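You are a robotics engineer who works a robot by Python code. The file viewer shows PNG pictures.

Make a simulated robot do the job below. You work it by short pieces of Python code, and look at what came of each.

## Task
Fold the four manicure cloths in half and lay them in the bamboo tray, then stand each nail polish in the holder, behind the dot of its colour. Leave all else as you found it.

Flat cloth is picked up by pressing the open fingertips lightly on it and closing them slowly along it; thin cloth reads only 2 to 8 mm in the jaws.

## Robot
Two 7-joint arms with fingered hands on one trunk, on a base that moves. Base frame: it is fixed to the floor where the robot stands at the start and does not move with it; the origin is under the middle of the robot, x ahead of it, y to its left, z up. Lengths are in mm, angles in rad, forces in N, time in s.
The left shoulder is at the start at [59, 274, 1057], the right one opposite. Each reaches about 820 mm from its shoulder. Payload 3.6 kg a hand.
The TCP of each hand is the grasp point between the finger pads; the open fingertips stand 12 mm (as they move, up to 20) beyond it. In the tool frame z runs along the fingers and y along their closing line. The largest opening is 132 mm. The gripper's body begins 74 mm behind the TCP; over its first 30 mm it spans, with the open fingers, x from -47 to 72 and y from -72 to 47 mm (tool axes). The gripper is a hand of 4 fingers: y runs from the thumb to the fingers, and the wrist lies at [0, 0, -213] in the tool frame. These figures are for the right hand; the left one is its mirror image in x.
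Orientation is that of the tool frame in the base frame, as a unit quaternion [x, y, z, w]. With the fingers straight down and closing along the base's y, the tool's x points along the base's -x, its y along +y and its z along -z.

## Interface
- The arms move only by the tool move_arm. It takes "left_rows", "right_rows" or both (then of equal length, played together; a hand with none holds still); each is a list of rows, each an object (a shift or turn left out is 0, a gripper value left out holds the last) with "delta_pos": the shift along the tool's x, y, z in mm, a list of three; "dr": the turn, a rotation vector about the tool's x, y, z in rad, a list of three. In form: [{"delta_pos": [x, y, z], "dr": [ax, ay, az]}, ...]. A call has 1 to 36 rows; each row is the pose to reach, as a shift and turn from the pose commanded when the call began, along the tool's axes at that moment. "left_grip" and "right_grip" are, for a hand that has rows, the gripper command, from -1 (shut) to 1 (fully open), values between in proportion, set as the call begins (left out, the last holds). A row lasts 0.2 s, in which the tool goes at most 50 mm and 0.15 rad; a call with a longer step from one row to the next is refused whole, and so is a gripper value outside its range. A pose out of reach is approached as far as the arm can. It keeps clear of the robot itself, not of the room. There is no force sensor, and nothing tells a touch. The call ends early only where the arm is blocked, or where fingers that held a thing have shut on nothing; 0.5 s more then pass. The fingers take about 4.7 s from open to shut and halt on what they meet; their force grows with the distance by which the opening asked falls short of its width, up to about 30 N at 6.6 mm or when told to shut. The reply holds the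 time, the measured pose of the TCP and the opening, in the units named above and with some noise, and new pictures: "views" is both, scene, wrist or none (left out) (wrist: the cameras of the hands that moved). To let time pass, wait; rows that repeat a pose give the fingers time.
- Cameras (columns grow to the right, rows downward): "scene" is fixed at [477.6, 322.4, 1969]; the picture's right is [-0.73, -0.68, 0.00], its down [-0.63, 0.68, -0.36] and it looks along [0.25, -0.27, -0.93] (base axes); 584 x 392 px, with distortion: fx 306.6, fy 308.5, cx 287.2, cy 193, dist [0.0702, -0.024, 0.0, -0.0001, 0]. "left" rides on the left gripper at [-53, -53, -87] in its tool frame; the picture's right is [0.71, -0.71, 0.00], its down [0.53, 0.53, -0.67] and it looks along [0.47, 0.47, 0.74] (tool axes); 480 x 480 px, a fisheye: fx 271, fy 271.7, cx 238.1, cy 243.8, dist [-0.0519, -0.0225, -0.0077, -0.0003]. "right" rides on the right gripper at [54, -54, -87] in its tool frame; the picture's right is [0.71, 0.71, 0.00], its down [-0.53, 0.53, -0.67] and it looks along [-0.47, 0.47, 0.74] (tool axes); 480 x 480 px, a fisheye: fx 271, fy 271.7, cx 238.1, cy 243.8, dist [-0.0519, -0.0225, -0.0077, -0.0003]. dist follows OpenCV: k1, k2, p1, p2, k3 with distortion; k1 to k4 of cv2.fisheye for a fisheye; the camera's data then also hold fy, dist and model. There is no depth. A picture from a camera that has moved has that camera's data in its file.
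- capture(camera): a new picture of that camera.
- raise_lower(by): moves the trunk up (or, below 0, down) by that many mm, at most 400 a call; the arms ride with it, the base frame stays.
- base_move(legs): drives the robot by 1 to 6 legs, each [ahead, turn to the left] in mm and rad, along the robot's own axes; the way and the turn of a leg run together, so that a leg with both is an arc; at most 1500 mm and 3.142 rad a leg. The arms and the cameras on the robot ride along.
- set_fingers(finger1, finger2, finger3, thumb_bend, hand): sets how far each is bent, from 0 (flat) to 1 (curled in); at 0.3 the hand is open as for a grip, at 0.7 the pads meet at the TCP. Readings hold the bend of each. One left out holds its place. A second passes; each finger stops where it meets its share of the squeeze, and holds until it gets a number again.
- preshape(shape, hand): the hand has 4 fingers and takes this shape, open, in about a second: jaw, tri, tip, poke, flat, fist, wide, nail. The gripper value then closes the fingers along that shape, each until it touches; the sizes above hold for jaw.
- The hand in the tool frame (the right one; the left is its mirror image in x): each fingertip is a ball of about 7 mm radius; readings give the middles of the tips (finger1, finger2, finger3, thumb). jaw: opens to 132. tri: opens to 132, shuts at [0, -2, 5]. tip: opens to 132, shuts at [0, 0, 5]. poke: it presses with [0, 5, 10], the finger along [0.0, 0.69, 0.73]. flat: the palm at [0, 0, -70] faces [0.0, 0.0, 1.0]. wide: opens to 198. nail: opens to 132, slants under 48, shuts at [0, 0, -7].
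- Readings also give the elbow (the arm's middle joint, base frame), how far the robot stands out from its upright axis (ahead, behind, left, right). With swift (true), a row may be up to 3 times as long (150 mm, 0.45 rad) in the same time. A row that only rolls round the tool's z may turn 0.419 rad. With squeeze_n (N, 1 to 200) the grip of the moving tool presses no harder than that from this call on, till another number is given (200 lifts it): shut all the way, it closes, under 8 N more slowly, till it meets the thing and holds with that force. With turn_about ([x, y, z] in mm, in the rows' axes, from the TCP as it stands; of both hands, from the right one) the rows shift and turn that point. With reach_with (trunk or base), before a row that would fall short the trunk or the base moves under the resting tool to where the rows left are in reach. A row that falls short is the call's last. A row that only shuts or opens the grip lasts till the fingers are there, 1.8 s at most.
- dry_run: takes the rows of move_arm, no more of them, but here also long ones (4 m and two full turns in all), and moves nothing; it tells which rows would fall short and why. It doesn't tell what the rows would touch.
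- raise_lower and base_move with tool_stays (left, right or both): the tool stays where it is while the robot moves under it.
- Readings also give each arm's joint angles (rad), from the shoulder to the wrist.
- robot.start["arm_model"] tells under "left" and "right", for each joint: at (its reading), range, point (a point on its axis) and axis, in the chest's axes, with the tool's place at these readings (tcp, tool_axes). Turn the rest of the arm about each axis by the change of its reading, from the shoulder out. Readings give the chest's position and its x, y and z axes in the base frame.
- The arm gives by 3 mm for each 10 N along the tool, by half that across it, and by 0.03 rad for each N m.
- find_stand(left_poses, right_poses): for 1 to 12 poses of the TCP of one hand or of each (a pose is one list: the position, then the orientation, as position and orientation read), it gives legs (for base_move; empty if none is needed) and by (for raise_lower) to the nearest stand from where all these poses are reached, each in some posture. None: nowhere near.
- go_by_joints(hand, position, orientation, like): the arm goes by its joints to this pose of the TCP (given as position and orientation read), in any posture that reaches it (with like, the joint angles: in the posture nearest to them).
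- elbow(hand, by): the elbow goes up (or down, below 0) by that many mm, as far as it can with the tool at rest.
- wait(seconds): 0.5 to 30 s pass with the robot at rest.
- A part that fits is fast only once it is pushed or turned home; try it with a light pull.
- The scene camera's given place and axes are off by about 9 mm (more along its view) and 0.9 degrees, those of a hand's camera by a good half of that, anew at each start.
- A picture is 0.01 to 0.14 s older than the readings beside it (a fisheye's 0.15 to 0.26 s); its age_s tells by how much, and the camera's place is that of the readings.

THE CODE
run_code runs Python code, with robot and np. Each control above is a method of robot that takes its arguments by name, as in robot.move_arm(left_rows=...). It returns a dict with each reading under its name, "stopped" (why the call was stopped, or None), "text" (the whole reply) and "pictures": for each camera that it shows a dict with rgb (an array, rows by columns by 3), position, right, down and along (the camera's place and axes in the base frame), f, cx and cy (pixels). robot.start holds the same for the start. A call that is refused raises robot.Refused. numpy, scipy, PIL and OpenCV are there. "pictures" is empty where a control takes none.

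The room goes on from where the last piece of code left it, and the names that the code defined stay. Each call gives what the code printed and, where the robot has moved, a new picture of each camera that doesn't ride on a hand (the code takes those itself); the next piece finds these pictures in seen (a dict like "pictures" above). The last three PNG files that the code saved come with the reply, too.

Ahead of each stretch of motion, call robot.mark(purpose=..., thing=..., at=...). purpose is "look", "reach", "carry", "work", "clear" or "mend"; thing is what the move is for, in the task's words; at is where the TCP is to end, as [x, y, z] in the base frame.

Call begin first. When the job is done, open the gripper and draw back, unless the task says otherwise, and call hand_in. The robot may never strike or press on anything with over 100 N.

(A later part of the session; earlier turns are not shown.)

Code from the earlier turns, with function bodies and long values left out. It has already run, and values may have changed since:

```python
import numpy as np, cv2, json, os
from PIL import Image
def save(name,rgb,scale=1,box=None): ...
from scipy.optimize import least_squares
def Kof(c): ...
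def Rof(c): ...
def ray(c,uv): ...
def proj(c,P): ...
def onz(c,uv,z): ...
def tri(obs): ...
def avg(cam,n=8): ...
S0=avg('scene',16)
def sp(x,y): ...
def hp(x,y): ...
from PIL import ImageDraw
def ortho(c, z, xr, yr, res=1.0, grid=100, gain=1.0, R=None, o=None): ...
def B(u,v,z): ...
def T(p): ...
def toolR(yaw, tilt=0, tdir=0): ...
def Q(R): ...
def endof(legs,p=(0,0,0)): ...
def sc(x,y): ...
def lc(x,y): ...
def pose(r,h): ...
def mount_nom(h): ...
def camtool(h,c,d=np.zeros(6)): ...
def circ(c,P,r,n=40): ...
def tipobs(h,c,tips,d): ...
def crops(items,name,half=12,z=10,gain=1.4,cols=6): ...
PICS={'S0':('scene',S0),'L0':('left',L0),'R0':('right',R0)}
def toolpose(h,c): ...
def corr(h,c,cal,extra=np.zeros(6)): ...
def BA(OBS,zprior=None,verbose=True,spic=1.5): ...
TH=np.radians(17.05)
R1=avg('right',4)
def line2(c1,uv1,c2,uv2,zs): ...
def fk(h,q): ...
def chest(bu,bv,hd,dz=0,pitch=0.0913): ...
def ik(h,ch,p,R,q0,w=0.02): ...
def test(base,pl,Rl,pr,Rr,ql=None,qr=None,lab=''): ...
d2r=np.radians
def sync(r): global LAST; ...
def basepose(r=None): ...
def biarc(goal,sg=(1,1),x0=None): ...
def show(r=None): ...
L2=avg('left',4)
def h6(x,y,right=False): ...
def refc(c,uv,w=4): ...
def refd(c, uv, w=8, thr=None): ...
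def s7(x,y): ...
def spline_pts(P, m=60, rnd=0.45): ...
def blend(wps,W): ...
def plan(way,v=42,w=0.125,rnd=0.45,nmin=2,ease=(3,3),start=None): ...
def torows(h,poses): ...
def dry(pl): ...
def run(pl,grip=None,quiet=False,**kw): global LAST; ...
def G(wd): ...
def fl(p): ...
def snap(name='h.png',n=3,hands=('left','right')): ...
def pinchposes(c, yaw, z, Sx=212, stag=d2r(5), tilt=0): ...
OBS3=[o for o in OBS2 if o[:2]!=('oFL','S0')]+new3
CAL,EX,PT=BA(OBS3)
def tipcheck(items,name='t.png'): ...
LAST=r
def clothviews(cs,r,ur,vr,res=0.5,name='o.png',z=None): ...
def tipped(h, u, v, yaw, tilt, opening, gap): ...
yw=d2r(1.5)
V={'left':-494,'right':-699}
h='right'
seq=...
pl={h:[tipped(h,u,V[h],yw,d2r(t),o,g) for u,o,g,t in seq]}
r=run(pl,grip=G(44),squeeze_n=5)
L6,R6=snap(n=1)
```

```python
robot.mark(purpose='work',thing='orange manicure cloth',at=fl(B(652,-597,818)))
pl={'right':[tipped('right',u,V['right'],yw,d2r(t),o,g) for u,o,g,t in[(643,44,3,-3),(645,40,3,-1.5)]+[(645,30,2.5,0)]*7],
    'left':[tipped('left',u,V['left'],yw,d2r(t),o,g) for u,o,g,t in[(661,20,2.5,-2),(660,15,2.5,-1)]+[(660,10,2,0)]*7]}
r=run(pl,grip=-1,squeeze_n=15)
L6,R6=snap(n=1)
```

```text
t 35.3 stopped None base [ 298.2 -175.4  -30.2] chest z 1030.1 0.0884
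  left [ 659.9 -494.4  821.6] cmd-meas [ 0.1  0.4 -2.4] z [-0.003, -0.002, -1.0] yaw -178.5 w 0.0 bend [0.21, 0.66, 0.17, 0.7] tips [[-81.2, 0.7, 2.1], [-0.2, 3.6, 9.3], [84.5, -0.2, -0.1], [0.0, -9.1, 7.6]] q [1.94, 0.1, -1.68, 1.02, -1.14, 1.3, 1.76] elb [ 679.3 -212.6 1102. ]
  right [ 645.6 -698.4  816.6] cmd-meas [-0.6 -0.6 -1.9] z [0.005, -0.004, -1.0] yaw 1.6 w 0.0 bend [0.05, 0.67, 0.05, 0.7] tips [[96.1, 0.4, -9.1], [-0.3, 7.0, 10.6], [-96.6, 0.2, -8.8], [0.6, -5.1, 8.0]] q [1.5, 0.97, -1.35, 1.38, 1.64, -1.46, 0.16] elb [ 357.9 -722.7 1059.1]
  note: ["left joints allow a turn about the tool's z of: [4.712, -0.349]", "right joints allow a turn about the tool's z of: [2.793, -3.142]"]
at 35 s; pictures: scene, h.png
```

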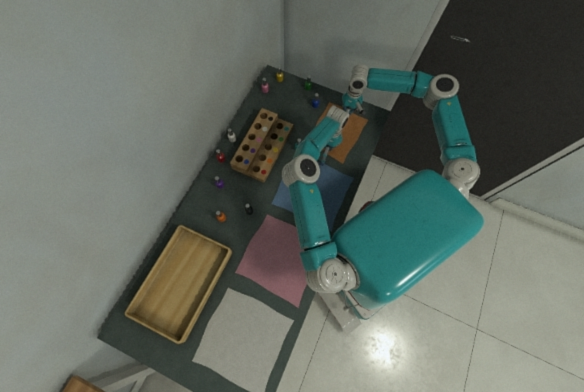

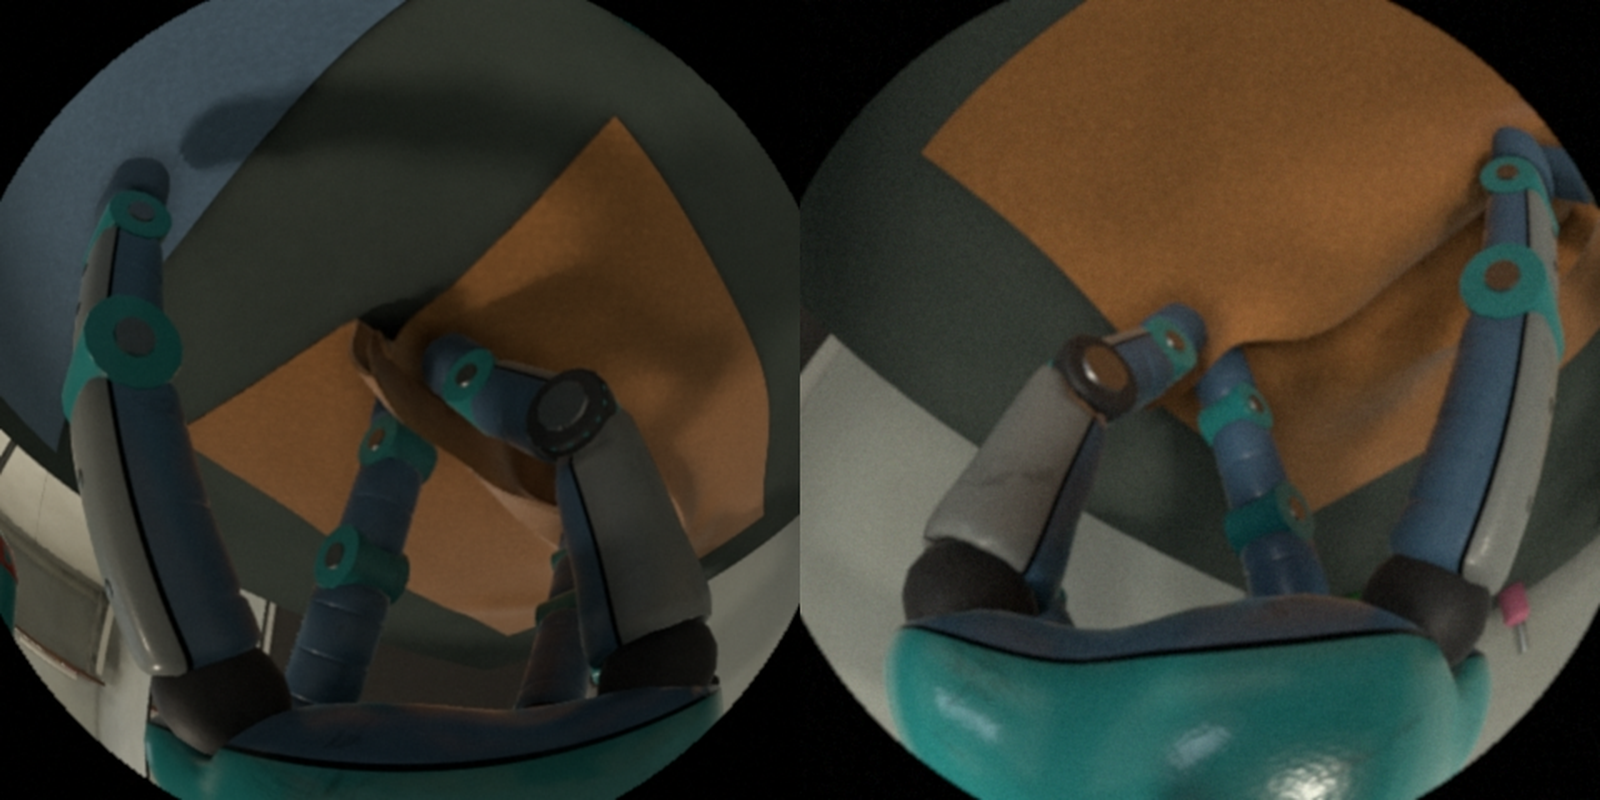

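```python
def pair(c,yaw,z,Sx=206,tilt=0,stag=d2r(5),dz=(0,0)):
    d=np.array([-np.sin(yaw),np.cos(yaw)])
    return {'left':(B(*(np.array(c)+d*Sx/2),z+dz[0]),toolR(TH+yaw+stag+np.pi,tilt,TH+yaw)),'right':(B(*(np.array(c)-d*Sx/2),z+dz[1]),toolR(TH+yaw+stag,tilt,TH+yaw))}
def ways(*ps): return {h:[p[h] for p in ps] for h in('left','right')}
DZ=(2.5,-2.5)
a=pair((653,-596.5),d2r(-4),900,205,dz=DZ,stag=d2r(5.5));b=pair((660,-520),d2r(-14),990,205,dz=DZ);c=pair((700,-385),d2r(-30),1020,205,tilt=d2r(8),dz=DZ)
pl=plan(ways(a,b,c),v=34,ease=(5,4));print([round(float(np.linalg.norm(x[0]-y[0])),1) for x,y in zip(pl['left'],pl['right'])])
if dry(pl):
    robot.mark(purpose='work',thing='orange manicure cloth',at=fl(B(700,-385,1020)))
    r=run(pl)
    L7,R7=snap(n=1)
    S7=avg('scene',6);save('s.png',S7['rgb'],6,(250,90,420,240))
```

```text
[205.6, 205.5, 205.3, 205.1, 204.6, 204.3, 204.3, 203.9, 203.4, 203.1, 203.3, 204.0, 204.6, 205.1]
dry 14 ok
t 38.8 stopped None base [ 298.2 -175.4  -30.2] chest z 1030.3 0.0886
  left [ 751.9 -295.5 1021.9] cmd-meas [-0.7 -0.8  0.6] z [0.115, -0.067, -0.991] yaw 155.0 w 0.0 bend [0.25, 0.67, 0.28, 0.7] tips [[-77.7, 0.5, 2.9], [-0.2, 3.6, 9.3], [74.5, 0.0, 4.2], [0.0, -9.1, 7.6]] q [2.12, 0.94, -1.48, 1.74, -1.15, 1.52, 1.32] elb [ 754.1    7.1 1220.2]
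  right [ 648.3 -473.5 1017.6] cmd-meas [ 0.5 -0.3 -0.1] z [0.126, -0.068, -0.99] yaw -25.0 w 0.0 bend [0.27, 0.66, 0.27, 0.7] tips [[76.3, -0.3, 4.1], [-0.3, 7.0, 10.6], [-76.1, 0.0, 3.8], [0.6, -3.8, 8.7]] q [1.96, 0.79, -1.24, 1.69, 1.85, -1.67, 1.26] elb [ 409.8 -651.7 1180. ]
  note: ["left joints allow a turn about the tool's z of: [4.363, -2.269]", "right joints allow a turn about the tool's z of: [1.745, -4.189]"]
at 40 s; pictures: scene, h.png, s.png
```

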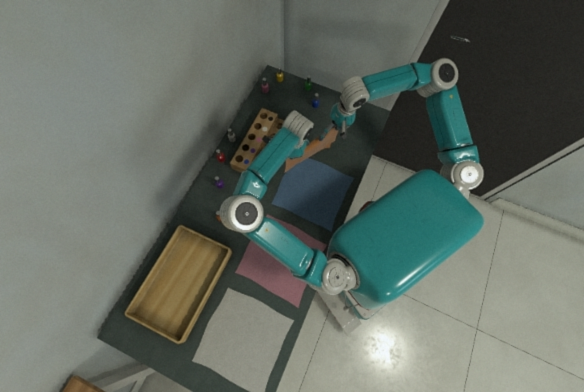

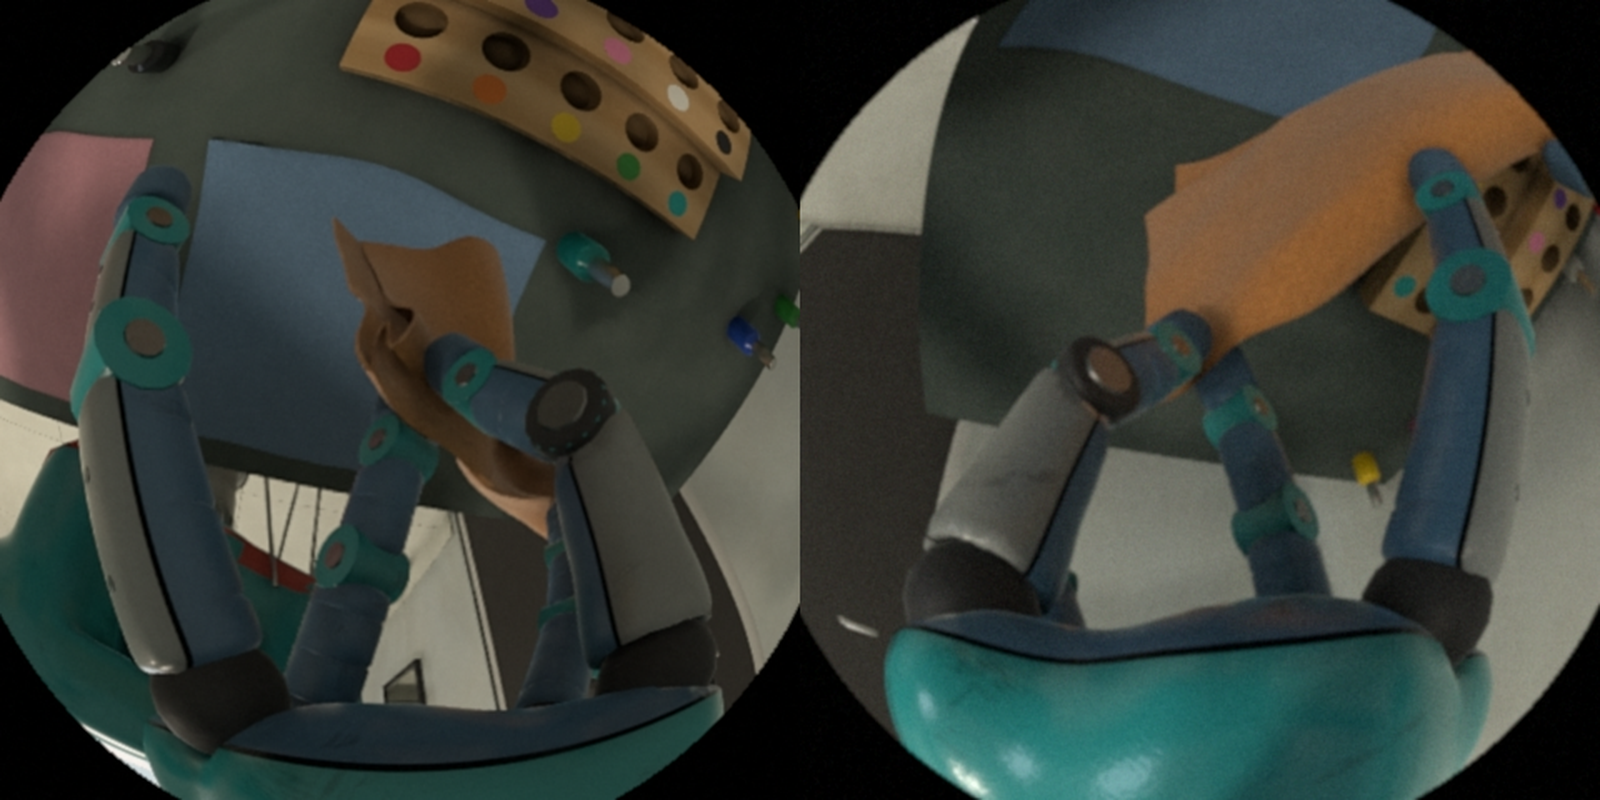

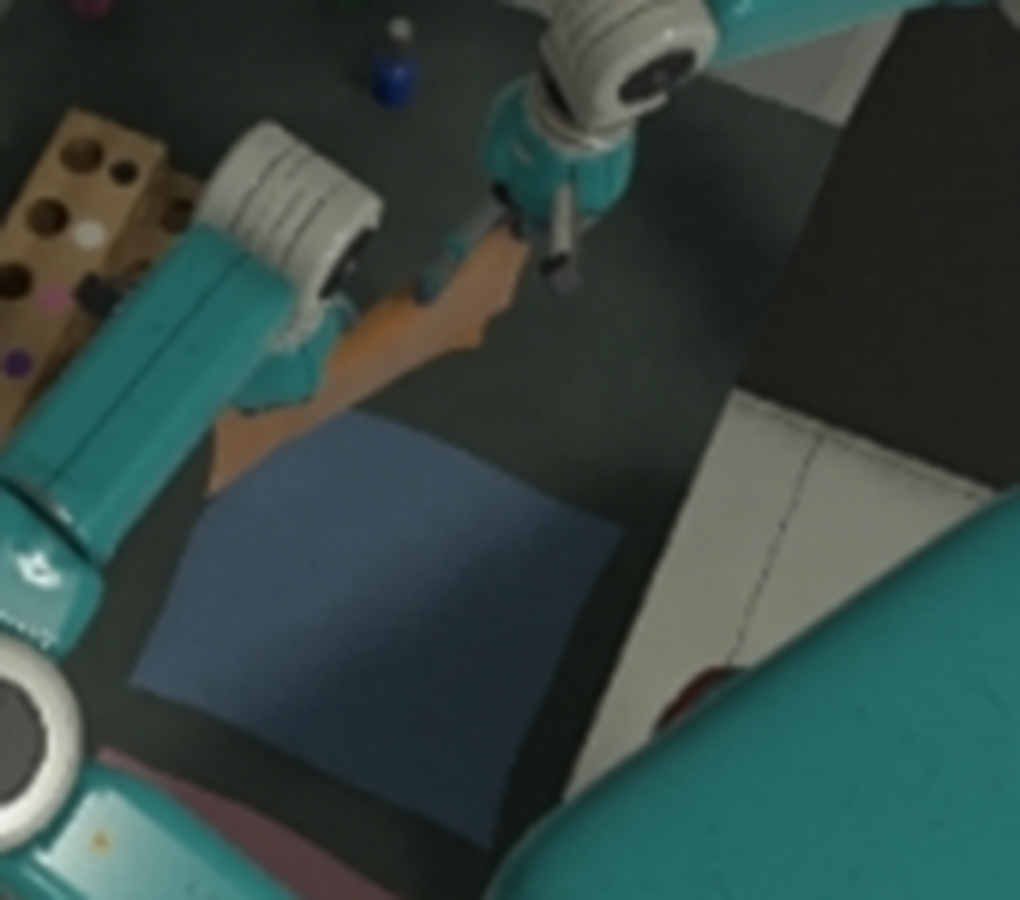

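```python
def C(h,c): return corr(h,c,CAL)
def s6(x,y): return ((x+.5)/6-.5+250,(y+.5)/6-.5+90)
Sx_=C('scene',S7)
for n,o in dict(nearR=[(Sx_,s6(514,300)),(C('right',R7),h6(1145,214,1))],farR=[(Sx_,s6(482,346)),(C('right',R7),h6(1176,165,1))],L=[(Sx_,s6(206,496)),(C('left',L7),h6(333,216))]).items():
    P,e=tri(o);print(n,T(P),np.array(e))
def st7(x,y): return ((x+.5)/7-.5+115,(y+.5)/7-.5+215)
def boxdraw(c,boxes,im,sc_=1,off=(0,0)):
    d=ImageDraw.Draw(im)
    for (u0,u1,v0,v1,z),col in boxes:
        t=np.linspace(0,1,20)[:,None];cs=[B(u0,v0,z),B(u1,v0,z),B(u1,v1,z),B(u0,v1,z),B(u0,v0,z)]
        for a,b in zip(cs,cs[1:]):
            uv=proj(c,a*(1-t)+b*t);uv=uv[(np.abs(uv)<900).all(1)]
            if len(uv)>1:d.line([tuple((q-off+.5)*sc_) for q in uv],fill=col)
S=C('scene',S0)
for z in(801,835,845,855):
    print(z,[T(p)[:2].round().tolist() for p in onz(S,[st7(*p) for p in[(808,232),(452,64),(62,694),(447,908)]],z)])
TR=[((838,1058,66,410,848),'yellow'),((838,1058,66,410,801),'cyan')]
im=Image.fromarray(L2['rgb']).crop((70,220,250,380)).resize((900,800),Image.LANCZOS);boxdraw(C('left',L2),TR,im,5,(70,220))
im2=Image.fromarray(S0['rgb']).crop((115,215,245,355)).resize((780,840),Image.LANCZOS);boxdraw(S,TR,im2,6,(115,215))
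o=Image.new('RGB',(1680,840));o.paste(im,(0,0));o.paste(im2,(900,0));o.save('t.png')
QL=np.array(LAST['left_joint angles']);QR=np.array(LAST['right_joint angles'])
def testp(base,p,lab=''): return test(base,*p['left'],*p['right'],lab=lab)
for base in[(305,150,d2r(8)),(305,190,d2r(3)),(320,180,d2r(3))]:
    testp(base,pair((1030,238),0,925,tilt=d2r(35)),'start');testp(base,pair((910,238),0,835,tilt=d2r(25)),'end')
    testp(base,pair((648,313),0,815),'white');testp(base,pair((646,11),0,815),'pink')
```

```text
nearR [ 638.6 -478.9  917.7] [1.3 1.3]
farR [ 649.9 -465.5  871.5] [0.4 0.4]
L [ 766.1 -266.2  916.3] [1.3 1.3]
801 [[843.0, 59.0], [1069.0, 58.0], [1070.0, 413.0], [844.0, 417.0]]
835 [[835.0, 62.0], [1054.0, 62.0], [1055.0, 406.0], [836.0, 410.0]]
845 [[832.0, 63.0], [1050.0, 63.0], [1050.0, 404.0], [833.0, 407.0]]
855 [[830.0, 64.0], [1045.0, 64.0], [1046.0, 402.0], [831.0, 405.0]]
start (305, 150, np.float64(0.13962634015954636)) L [1.82, 0.36, -1.54, 0.6, -1.56, 1.02, 0.63] 0.0 [ 636.7  442.4 1094.2] R [1.78, 0.48, -1.44, 0.91, 1.28, -1.21, 0.93] 0.0 [ 711.   -77.1 1096.9]
end (305, 150, np.float64(0.13962634015954636)) L [1.77, 0.66, -1.66, 1.37, -1.69, 1.03, 1.11] 0.0 [ 617.9  534.9 1101.3] R [1.69, 0.63, -1.5, 1.46, 1.27, -1.28, 1.31] 0.0 [ 715.1 -130.  1078.3]
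white (305, 150, np.float64(0.13962634015954636)) L [1.75, 1.16, -1.69, 2.21, -1.49, 1.21, 1.3] 0.0 [ 527.1  659.1 1128.4] R [1.75, 0.44, -1.46, 1.86, 1.64, -1.37, 1.81] 0.0 [ 711.3  -66.9 1083.1]
pink (305, 150, np.float64(0.13962634015954636)) L [1.97, 0.22, -1.6, 1.65, -1.32, 1.2, 1.69] 0.0 [ 627.7  385.7 1126.2] R [1.41, 1.5, -1.38, 2.49, 1.56, -1.33, 1.37] 3.6 [ 584.7 -366.2 1097.5]
start (305, 190, np.float64(0.05235987755982989)) L [1.83, 0.48, -1.59, 0.82, -1.63, 1.03, 0.84] 0.0 [ 658.5  487.9 1107.9] R [1.78, 0.42, -1.42, 0.83, 1.3, -1.17, 0.82] 0.0 [ 689.2  -54.5 1092.8]
end (305, 190, np.float64(0.05235987755982989)) L [1.78, 0.7, -1.69, 1.46, -1.72, 1.05, 1.26] 0.0 [ 645.6  557.2 1109.7] R [1.68, 0.61, -1.48, 1.43, 1.27, -1.26, 1.22] 0.0 [ 690.1 -119.3 1075. ]
white (305, 190, np.float64(0.05235987755982989)) L [1.77, 1.15, -1.7, 2.29, -1.51, 1.19, 1.48] 0.0 [ 571.8  674.9 1132.8] R [1.74, 0.46, -1.45, 1.9, 1.63, -1.38, 1.74] 0.0 [ 691.5  -70.9 1082.2]
pink (305, 190, np.float64(0.05235987755982989)) L [1.98, 0.19, -1.61, 1.59, -1.3, 1.2, 1.76] 0.0 [ 644.7  386.7 1125. ] R [1.4, 1.51, -1.38, 2.42, 1.58, -1.33, 1.18] 0.0 [ 535.7 -350.4 1097.3]
start (320, 180, np.float64(0.05235987755982989)) L [1.83, 0.57, -1.6, 0.98, -1.66, 1.03, 0.92] 0.0 [ 669.   503.6 1116.8] R [1.79, 0.45, -1.43, 0.93, 1.28, -1.19, 0.9] 0.0 [ 704.1  -70.5 1096.9]
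end (320, 180, np.float64(0.05235987755982989)) L [1.79, 0.76, -1.7, 1.55, -1.75, 1.05, 1.3] 0.0 [ 654.6  562.3 1114.6] R [1.69, 0.6, -1.49, 1.48, 1.27, -1.27, 1.28] 0.0 [ 705.2 -125.9 1077.9]
white (320, 180, np.float64(0.05235987755982989)) L [1.76, 1.2, -1.71, 2.35, -1.53, 1.19, 1.5] 0.0 [ 575.9  675.8 1133.5] R [1.76, 0.43, -1.46, 1.91, 1.63, -1.37, 1.79] 0.0 [ 705.5  -68.  1084. ]
pink (320, 180, np.float64(0.05235987755982989)) L [1.99, 0.22, -1.61, 1.68, -1.31, 1.18, 1.82] 0.0 [ 660.3  384.3 1130.6] R [1.41, 1.49, -1.38, 2.48, 1.56, -1.33, 1.26] 0.0 [ 555.  -358.  1096.7]
at 40 s; pictures: t.png
```

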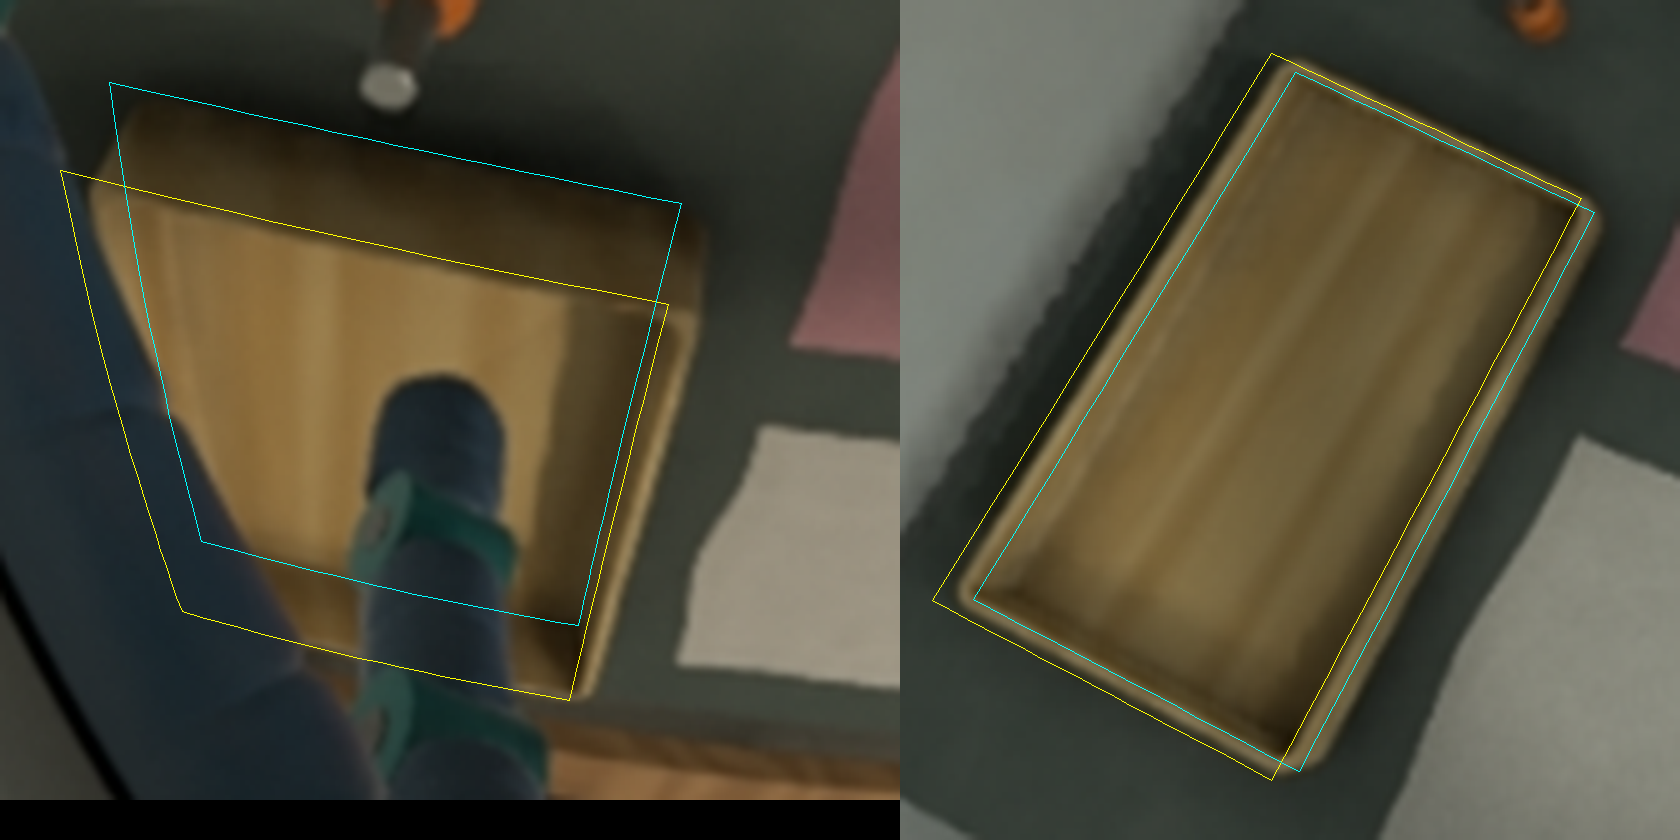

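```python
L7b,R7b=avg('left',6),avg('right',6)
a=Image.fromarray(np.clip(L7b['rgb']*1.6,0,255).astype(np.uint8)).crop((180,110,350,330)).resize((765,990),Image.LANCZOS)
b=Image.fromarray(np.clip(R7b['rgb']*1.4,0,255).astype(np.uint8)).crop((180,20,470,260)).resize((1015,840),Image.LANCZOS)
o=Image.new('RGB',(1780,990));o.paste(a,(0,0));o.paste(b,(765,0));o.save('t.png')
for h,c,pts in(('right',R7,[h6(1145,214,1),h6(1176,165,1)]),('left',L7,[h6(333,216),h6(365,243)])):
    cc=C(h,c);p,R=pose(LAST,h);print(h,'cam',T(cc['position']),'tcp',T(p))
    for uv in pts:
        for z in(870,890,910,930):
            P=onz(cc,[uv],z)[0];q=T(P-p);y=d2r(-30);print('   ',z,'fwd,left',np.array([q[0]*np.cos(y)+q[1]*np.sin(y),-q[0]*np.sin(y)+q[1]*np.cos(y)]),'scene',(proj(Sx_,P)[0]-[250,90]+.5)*6)
```

```text
right cam [ 613.3 -403.5 1097.7] tcp [ 648.3 -473.5 1017.6]
    870 fwd,left [  8.4 -23.8] scene [509.2 312.7]
    890 fwd,left [  1.9 -17.9] scene [512.7 308.8]
    910 fwd,left [ -4.5 -12.1] scene [516.2 304.7]
    930 fwd,left [-11.   -6.2] scene [519.9 300.5]
    870 fwd,left [-2.6  7.4] scene [483.1 347.7]
    890 fwd,left [-8.1 10.6] scene [488.4 341.2]
    910 fwd,left [-13.6  13.7] scene [494.  334.5]
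    930 fwd,left [-19.1  16.8] scene [499.7 327.6]
left cam [ 807.5 -258.9 1107. ] tcp [ 751.9 -295.5 1021.9]
    870 fwd,left [-9.8 27.5] scene [218.  531.5]
    890 fwd,left [-6.4 30.2] scene [211.5 517.3]
    910 fwd,left [-3.1 32.9] scene [204.9 502.7]
    930 fwd,left [ 0.2 35.6] scene [198.  487.7]
    870 fwd,left [-7.8  4.3] scene [244.9 510.5]
    890 fwd,left [-4.6  8.9] scene [236.6 497.9]
    910 fwd,left [-1.4 13.6] scene [228.  484.8]
    930 fwd,left [ 1.8 18.2] scene [219.2 471.4]
at 40 s; pictures: t.png
```

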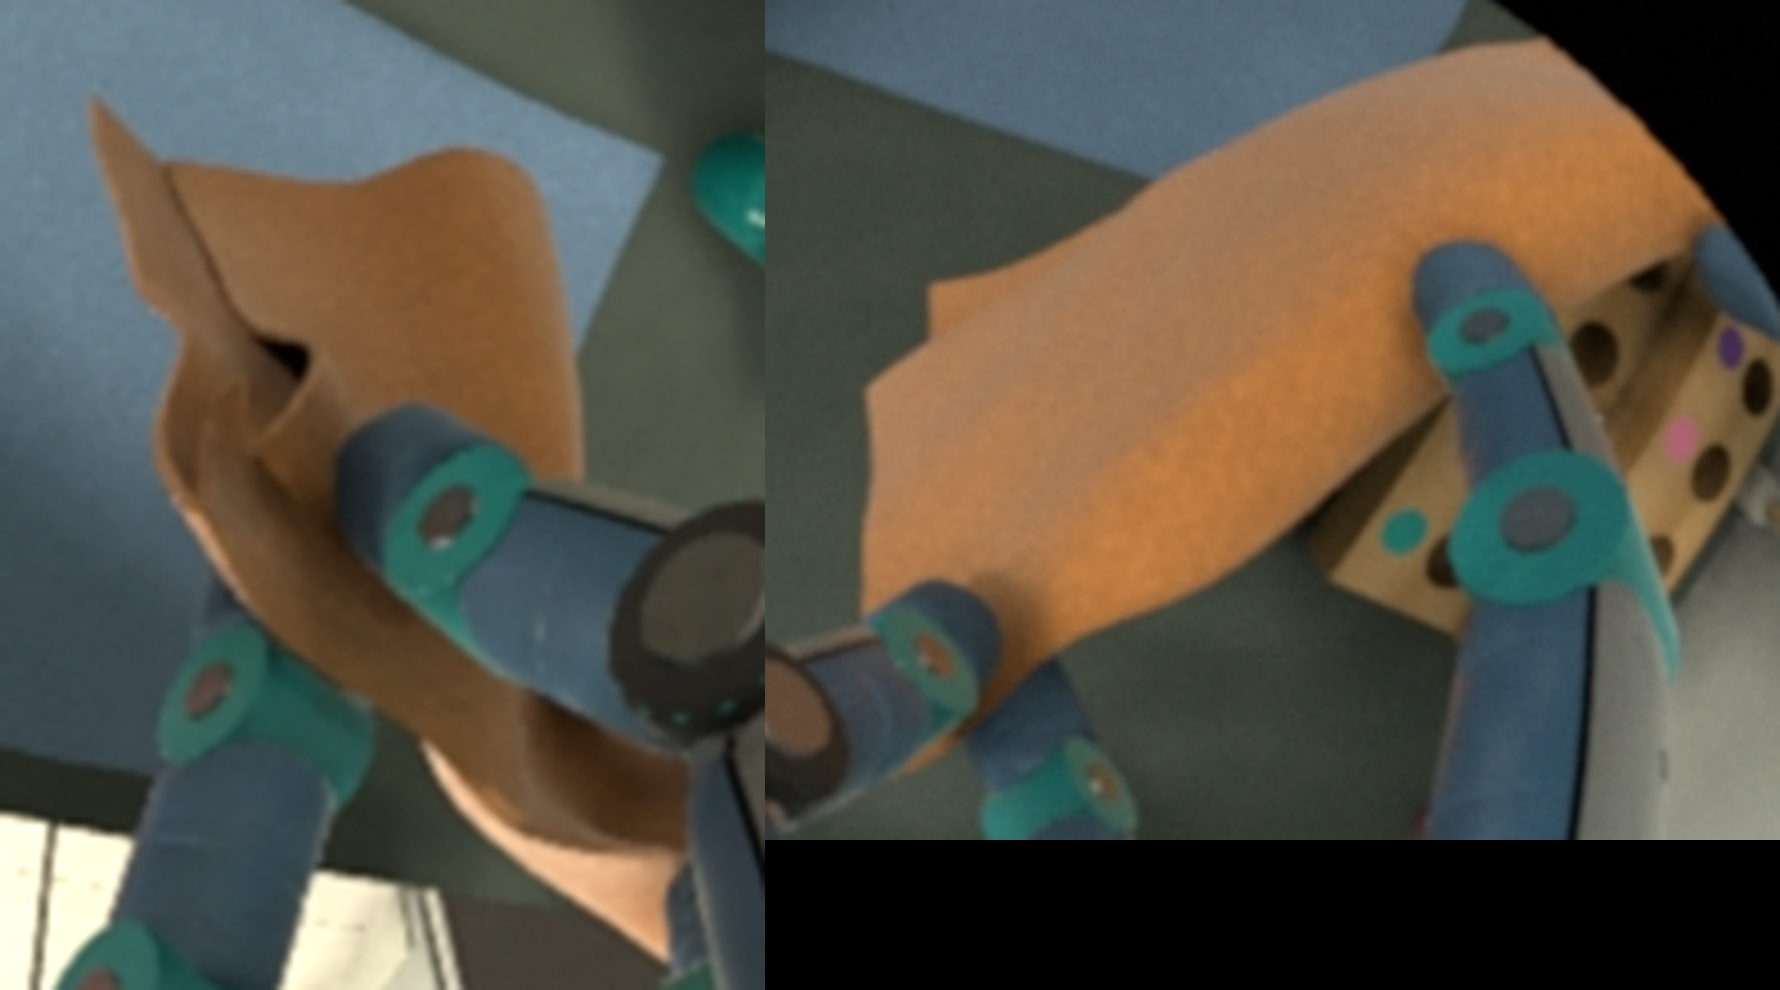

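```python
def vlegs(goal,h1):
    p=basepose()
    mk=lambda x:[[float(x[0]),0.0],[0.0,float(h1-p[2])],[float(x[1]),float(goal[2]-h1)]]
    s=least_squares(lambda x:np.array(endof(mk(x),p))[:2]-goal[:2],[-200,300]);return mk(s.x)
for h1 in(55,65,75,85): print(h1,vlegs(np.array([305,165,d2r(5)]),d2r(h1)))
legs=vlegs(np.array([303,165,d2r(5)]),d2r(75))
p0=basepose()
for f in np.linspace(0,1,7):
    e=endof(legs[:2]+[[legs[2][0]*f+1e-6,legs[2][1]*f+1e-6]],p0)
    print(np.array([e[0],e[1],np.degrees(e[2])]),'rod u',round(e[0]+max(105*np.cos(e[2])+145*np.sin(e[2]),125*np.cos(e[2])+45*np.sin(e[2]))),'base corners',[np.array([e[0]+x*np.cos(e[2])-y*np.sin(e[2]),e[1]+x*np.sin(e[2])+y*np.cos(e[2])]) for x,y in[(270,215),(270,-215)]])
```

```text
55 [[-335.9126541712018, 0.0], [0.0, 1.4865097260619144], [354.36203752505963, -0.8726646259971648]]
65 [[-302.95189173015535, 0.0], [0.0, 1.6610426512613474], [343.5619770062348, -1.0471975511965979]]
75 [[-272.5557947419495, 0.0], [0.0, 1.8355755764607804], [337.09534577090506, -1.2217304763960308]]
85 [[-244.01893515379075, 0.0], [0.0, 2.0101085016602136], [334.5297100815123, -1.3962634015954638]]
[ 61.4 -37.8  75. ] rod u 229 base corners [array([-76.4, 278.7]), array([338.9, 167.4])]
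[81.2 14.5 63.3] rod u 258 base corners [array([ 10.3, 352.2]), array([394.5, 159.3])]
[111.3  61.6  51.7] rod u 290 base corners [array([110.1, 406.8]), array([447.4, 140.1])]
[150.2 101.7  40. ] rod u 324 base corners [array([218.8, 440. ]), array([495.2, 110.6])]
[196.5 133.1  28.3] rod u 358 base corners [array([332.1, 450.5]), array([536.2,  72. ])]
[248.1 154.5  16.7] rod u 390 base corners [array([445.1, 437.9]), array([568.4,  26. ])]
[303. 165.   5.] rod u 431 base corners [array([553.2, 402.7]), array([590.7, -25.6])]
at 40 s; pictures: none, as the robot has not moved
```

```python
c=C('right',R1)
print([T(p) for p in onz(c,[h6(1420,303,1),h6(1020,95,1)],0)])
for z in(300,500,600,700):print(z,[T(p) for p in onz(c,[h6(1578,440,1),h6(850,150,1)],z)])
print('base corner',onz(c,[h6(1278,45,1),h6(1300,30,1)],150), onz(C('scene',S0),[sc(52,483),sc(278,183)],150),onz(C('scene',S0),[sc(52,483),sc(278,183)],200))
save('t.png',np.clip(R1['rgb']*1.4,0,255).astype(np.uint8),2.2)
```

```text
[array([536.2, 450.7,   0. ]), array([ 523.3, -736.2,    0. ])]
300 [array([ 437.9, 1255.8,  300. ]), array([  647.7, -1028.6,   300. ])]
500 [array([416.3, 814.2, 500. ]), array([ 569., -848.,  500.])]
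600 [array([405.6, 593.4, 600. ]), array([ 529.7, -757.7,  600. ])]
700 [array([394.8, 372.6, 700. ]), array([ 490.4, -667.4,  700. ])]
base corner [[ 267.5 -211.   150. ]
 [ 204.4 -213.7  150. ]] [[ 252.8  223.1  150. ]
 [ 255.1 -198.9  150. ]] [[ 258.9  226.   200. ]
 [ 261.2 -184.5  200. ]]
at 40 s; pictures: t.png
```

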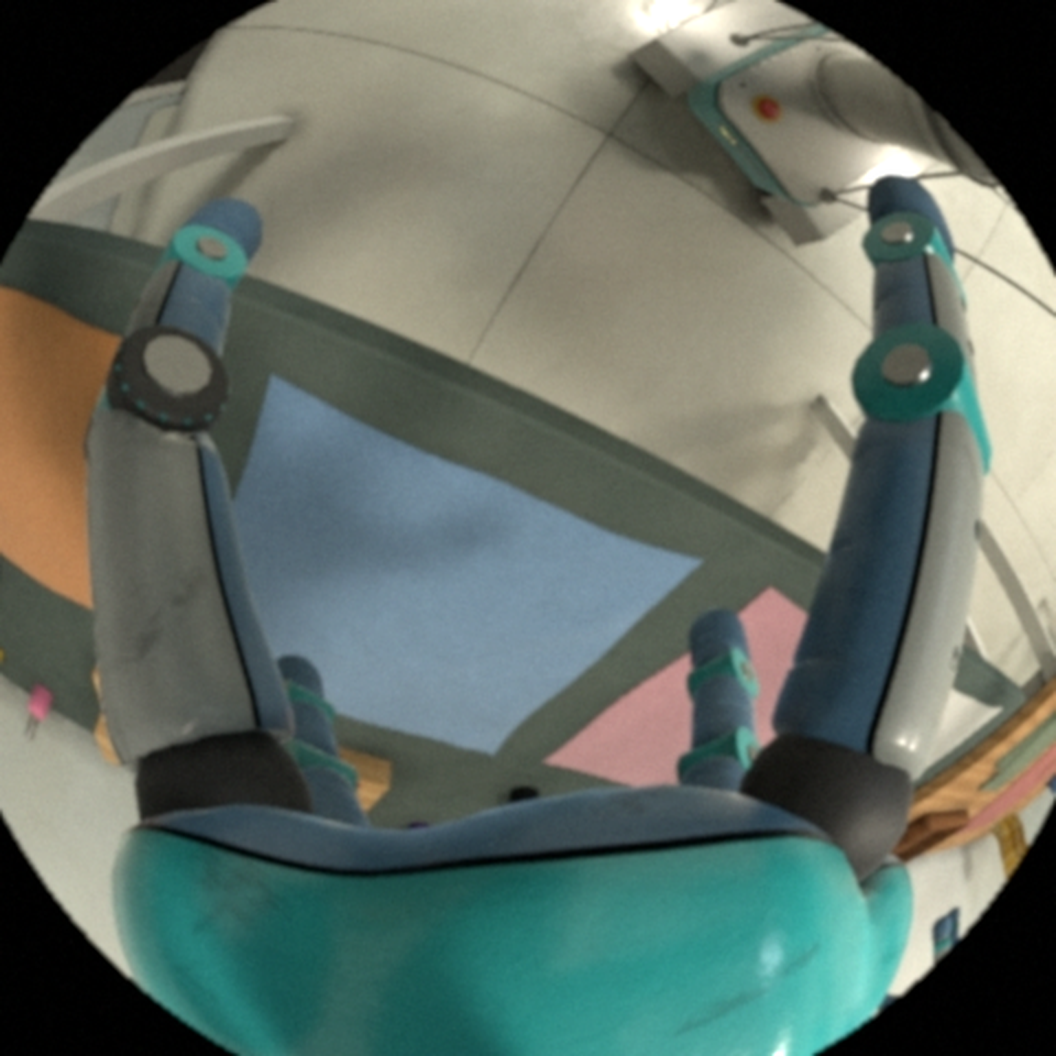

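```python
legs=vlegs(np.array([303,143,d2r(4)]),d2r(65));print(legs)
robot.mark(purpose='carry',thing='orange manicure cloth',at=fl(B(965,235,835)))
r=robot.base_move(legs=legs);sync(r);show()
L8,R8=snap(n=3);r8=r;S8=avg('scene',6)
```

```text
[[-287.3134977139352, 0.0], [0.0, 1.6610426512613474], [322.2715966192976, -1.064650843716541]]
t 49.2 stopped None base [299.1 143.6   4.5] chest z 1030.8 0.0844
  left [ 740.2  301.2 1022.1] cmd-meas [0. 0. 0.] z [0.135, 0.01, -0.991] yaw -169.9 w 0.0 bend [0.25, 0.67, 0.28, 0.7] tips [[-77.7, 0.5, 2.9], [-0.2, 3.6, 9.3], [74.5, 0.0, 4.2], [0.5, -9.7, 7.2]] q [2.13, 0.94, -1.5, 1.75, -1.14, 1.51, 1.32] elb [ 567.5  550.9 1223. ]
  right [ 758.    96.3 1017.3] cmd-meas [0. 0. 0.] z [0.138, 0.018, -0.99] yaw 10.0 w 0.0 bend [0.27, 0.66, 0.27, 0.7] tips [[76.3, -0.3, 4.1], [-0.3, 7.0, 10.6], [-76.1, 0.0, 3.8], [-0.5, -2.7, 7.4]] q [1.97, 0.79, -1.25, 1.68, 1.86, -1.66, 1.25] elb [ 663.8 -185.9 1183.1]
at 50 s; pictures: scene, h.png
```

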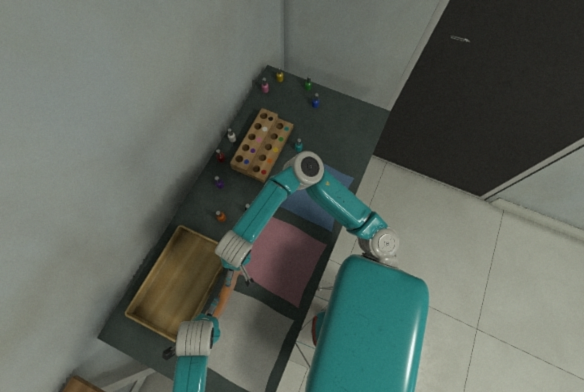

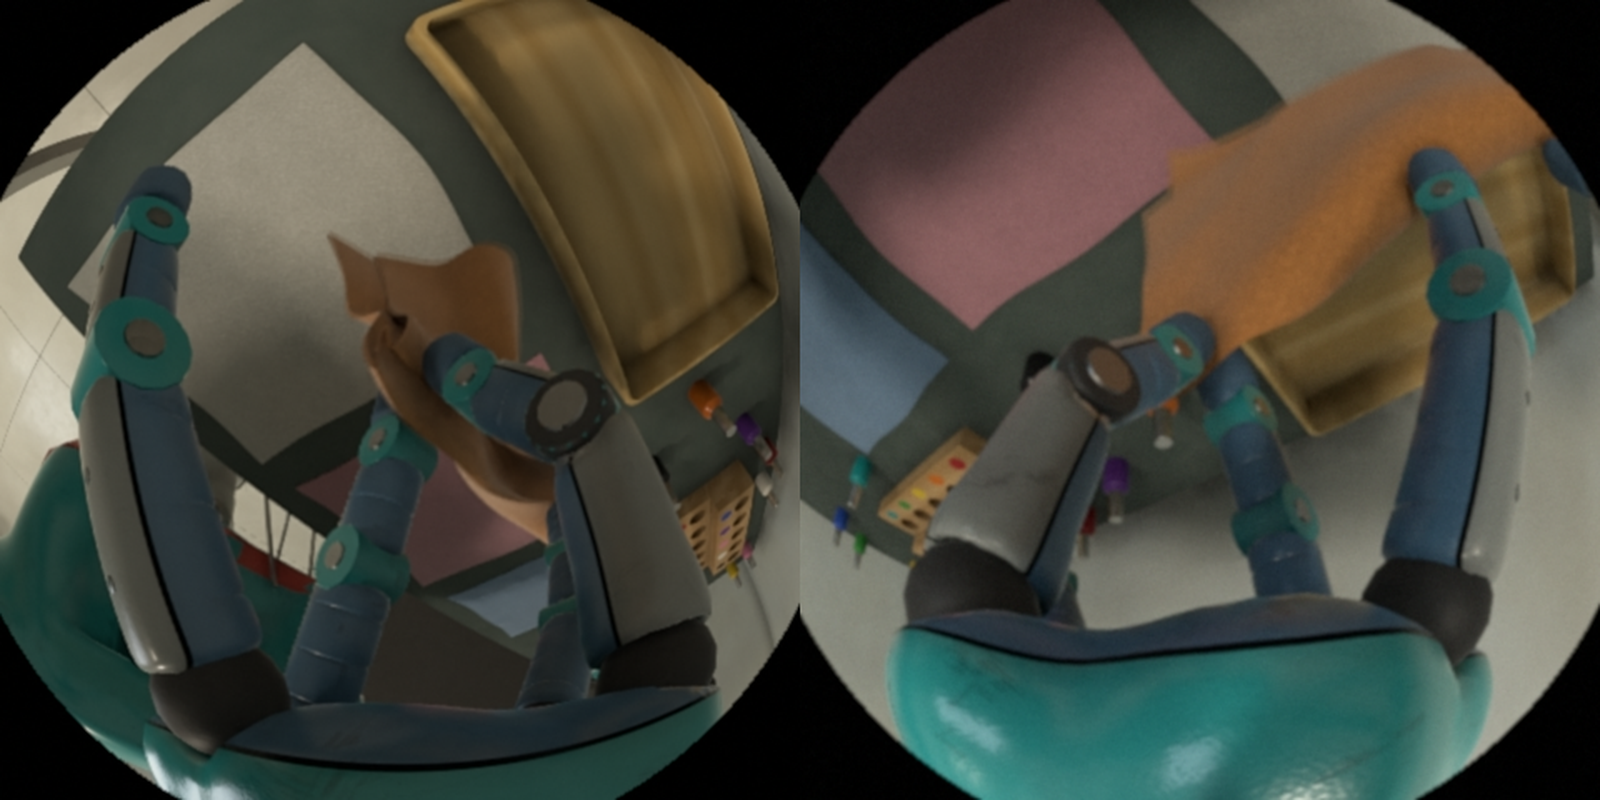

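```python
PICS['L8']=('left',L8);PICS['R8']=('right',R8)
new8=[('wFL','L8',h6(304,42)),('wNR','L8',h6(261,464)),('pNL','L8',h6(296,487)),('pNR','L8',h6(427,587)),('wNL','L8',h6(66,289)),('pFR','R8',h6(974,330,1)),('bFL','R8',h6(949,359,1)),('bFR','R8',h6(870,454,1))]
new8=[(a,b,refc(PICS[b][1],uv,4)) for a,b,uv in new8]
for a,b,uv in new8: print(a,b,T(onz(C(*PICS[b]),[uv],CAL['z'])[0]-PT[a]))
OBS8=OBS3+new8
CAL,EX,PT=BA(OBS8,spic=2.0)
TR=[((826,1046,66,404,850),'yellow'),((834,1038,74,396,806),'cyan')]
ims=[]
for n in('L8','R8'):
    h,c=PICS[n];im=Image.fromarray(np.clip(c['rgb']*1.4,0,255).astype(np.uint8)).crop((220,0,480,290)).resize((780,870),Image.LANCZOS);boxdraw(corr(h,c,CAL),TR,im,3,(220,0));ims.append(np.array(im))
Image.fromarray(np.hstack(ims)).save('t.png')
```

```text
wFL L8 [ 3.2 -2.1  0. ]
wNR L8 [ 5.2 -1.2  0. ]
pNL L8 [ 5.6 -1.7  0. ]
pNR L8 [5.6 1.5 0. ]
wNL L8 [ 4.7 -2.4 -0. ]
pFR R8 [-0.1 -2.5  0. ]
bFL R8 [ 0.5 -5.  -0.3]
bFR R8 [-2.2  5.5  0. ]
scene [-0.5  2.7 10.5] [-0.41, 0.43, 0.97]
left [-1.2  6.9  5.6] [0.4, -0.12, -0.05]
right [-6.   5.5 -1.9] [-0.39, 0.41, -0.25]
z 802.2404517543191 +- 1.848192253676614 tip [ 0.4 -0.1] cost 23.721445388573002 86
L0 [-0.1 -2.6 -0.5] [-0.06, 0.01, -0.11]
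L2 [ 1.4 -3.3 -0. ] [-0.01, -0.01, 0.03]
L3 [-1. -1. -3.] [-0.02, 0.0, -0.01]
L8 [-1.5 -0.3  0.9] [-0.05, 0.06, -0.04]
R0 [-0.3  3.4  1.1] [0.07, 0.02, 0.12]
R2 [0.5 1.2 1.5] [-0.03, -0.04, -0.04]
R3 [ 0.7  0.3 -0.5] [0.0, -0.01, -0.0]
R8 [ 0.3  1.8 -0.2] [-0.04, -0.04, 0.08]
at 50 s; pictures: t.png
```

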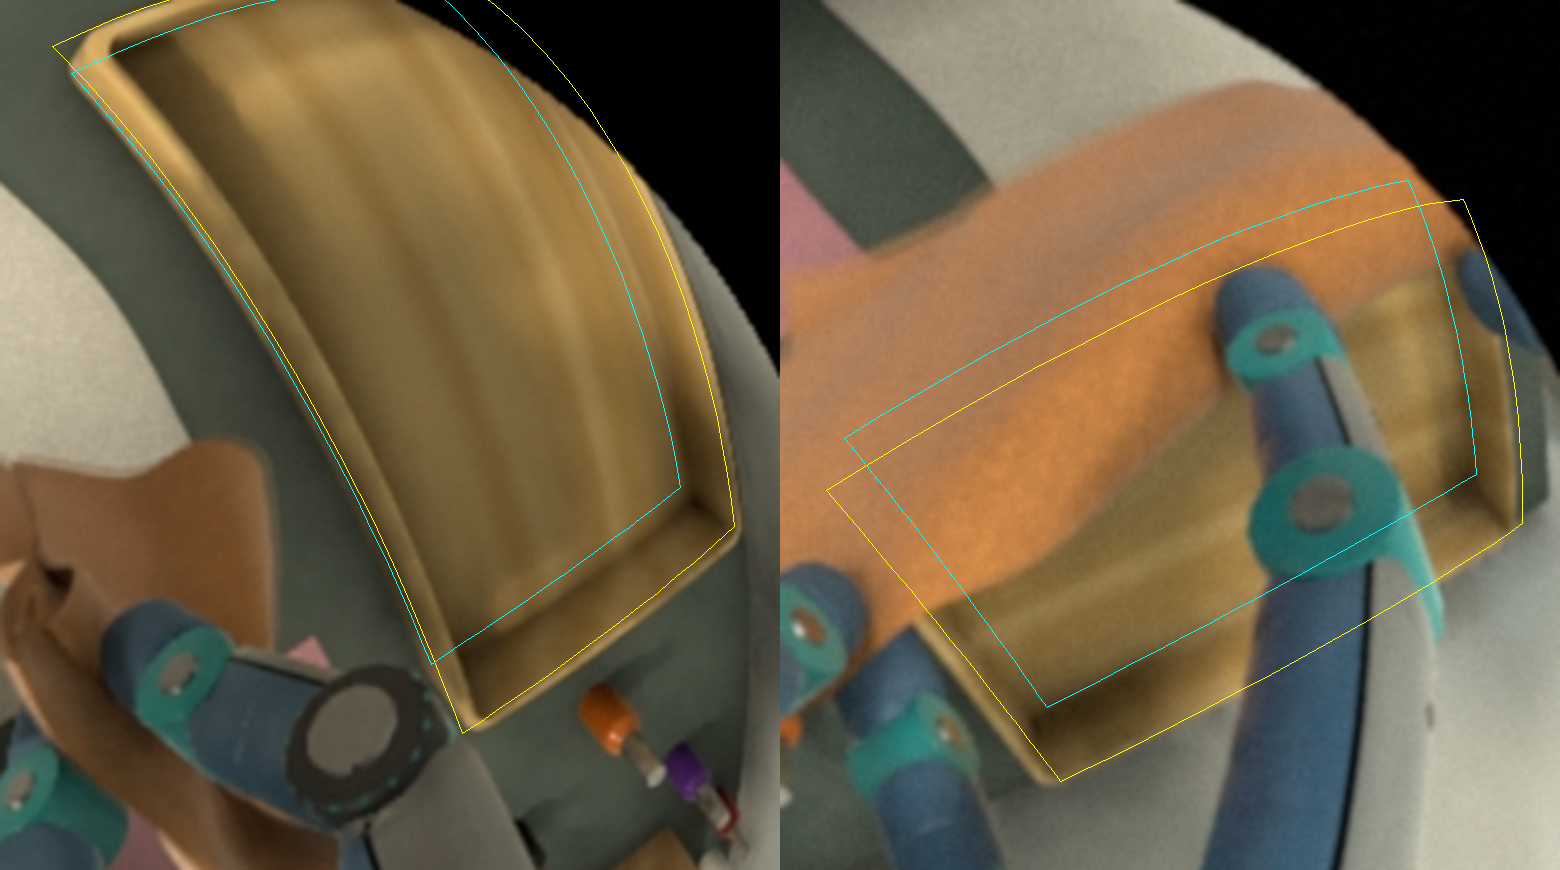

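```python
DZ=(1.5,-1.5)
a=pair((858,228),0,1025,205,tilt=d2r(12),dz=DZ);b=pair((856,228),0,965,205,tilt=d2r(14),dz=DZ)
pl=plan(ways(a,b),v=30,ease=(3,4),rnd=[(0.25,0.5)])
e1=pair((965,228),0,836,205,tilt=d2r(24),dz=DZ);e2=pair((995,228),0,838,205,tilt=d2r(30),dz=DZ)
if dry({h:pl[h]+[e1[h],e2[h]] for h in pl}):
    r=run(pl,squeeze_n=6)
    L9,R9=snap(n=2);S9=avg('scene',6);save('s.png',S9['rgb'],6,(110,210,260,370))
```

```text
dry 11 ok
t 52.4 stopped None base [299.1 143.6   4.5] chest z 1031.0 0.084
  left [855.9 330.1 966.5] cmd-meas [0.1 0.4 0. ] z [0.24, 0.001, -0.971] yaw -174.6 w 0.0 bend [0.25, 0.67, 0.28, 0.7] tips [[-77.7, 0.5, 2.9], [-0.2, 3.6, 9.3], [74.5, 0.0, 4.2], [0.1, -8.3, 8.8]] q [1.96, 0.83, -1.54, 1.44, -1.35, 1.38, 1.01] elb [ 602.3  538.  1173.9]
  right [856.4 125.2 963.5] cmd-meas [-0.4  0.3  0. ] z [0.243, 0.0, -0.97] yaw 5.3 w 0.0 bend [0.27, 0.65, 0.27, 0.7] tips [[76.3, -0.3, 4.1], [-0.2, 7.5, 10.7], [-76.1, 0.0, 3.8], [-0.5, -2.7, 7.4]] q [1.9, 0.61, -1.36, 1.36, 1.65, -1.54, 1.14] elb [ 682.2 -136.  1149.9]
  note: ["left joints allow a turn about the tool's z of: [4.014, -2.443]", "right joints allow a turn about the tool's z of: [1.92, -4.014]"]
at 53 s; pictures: scene, h.png, s.png
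```

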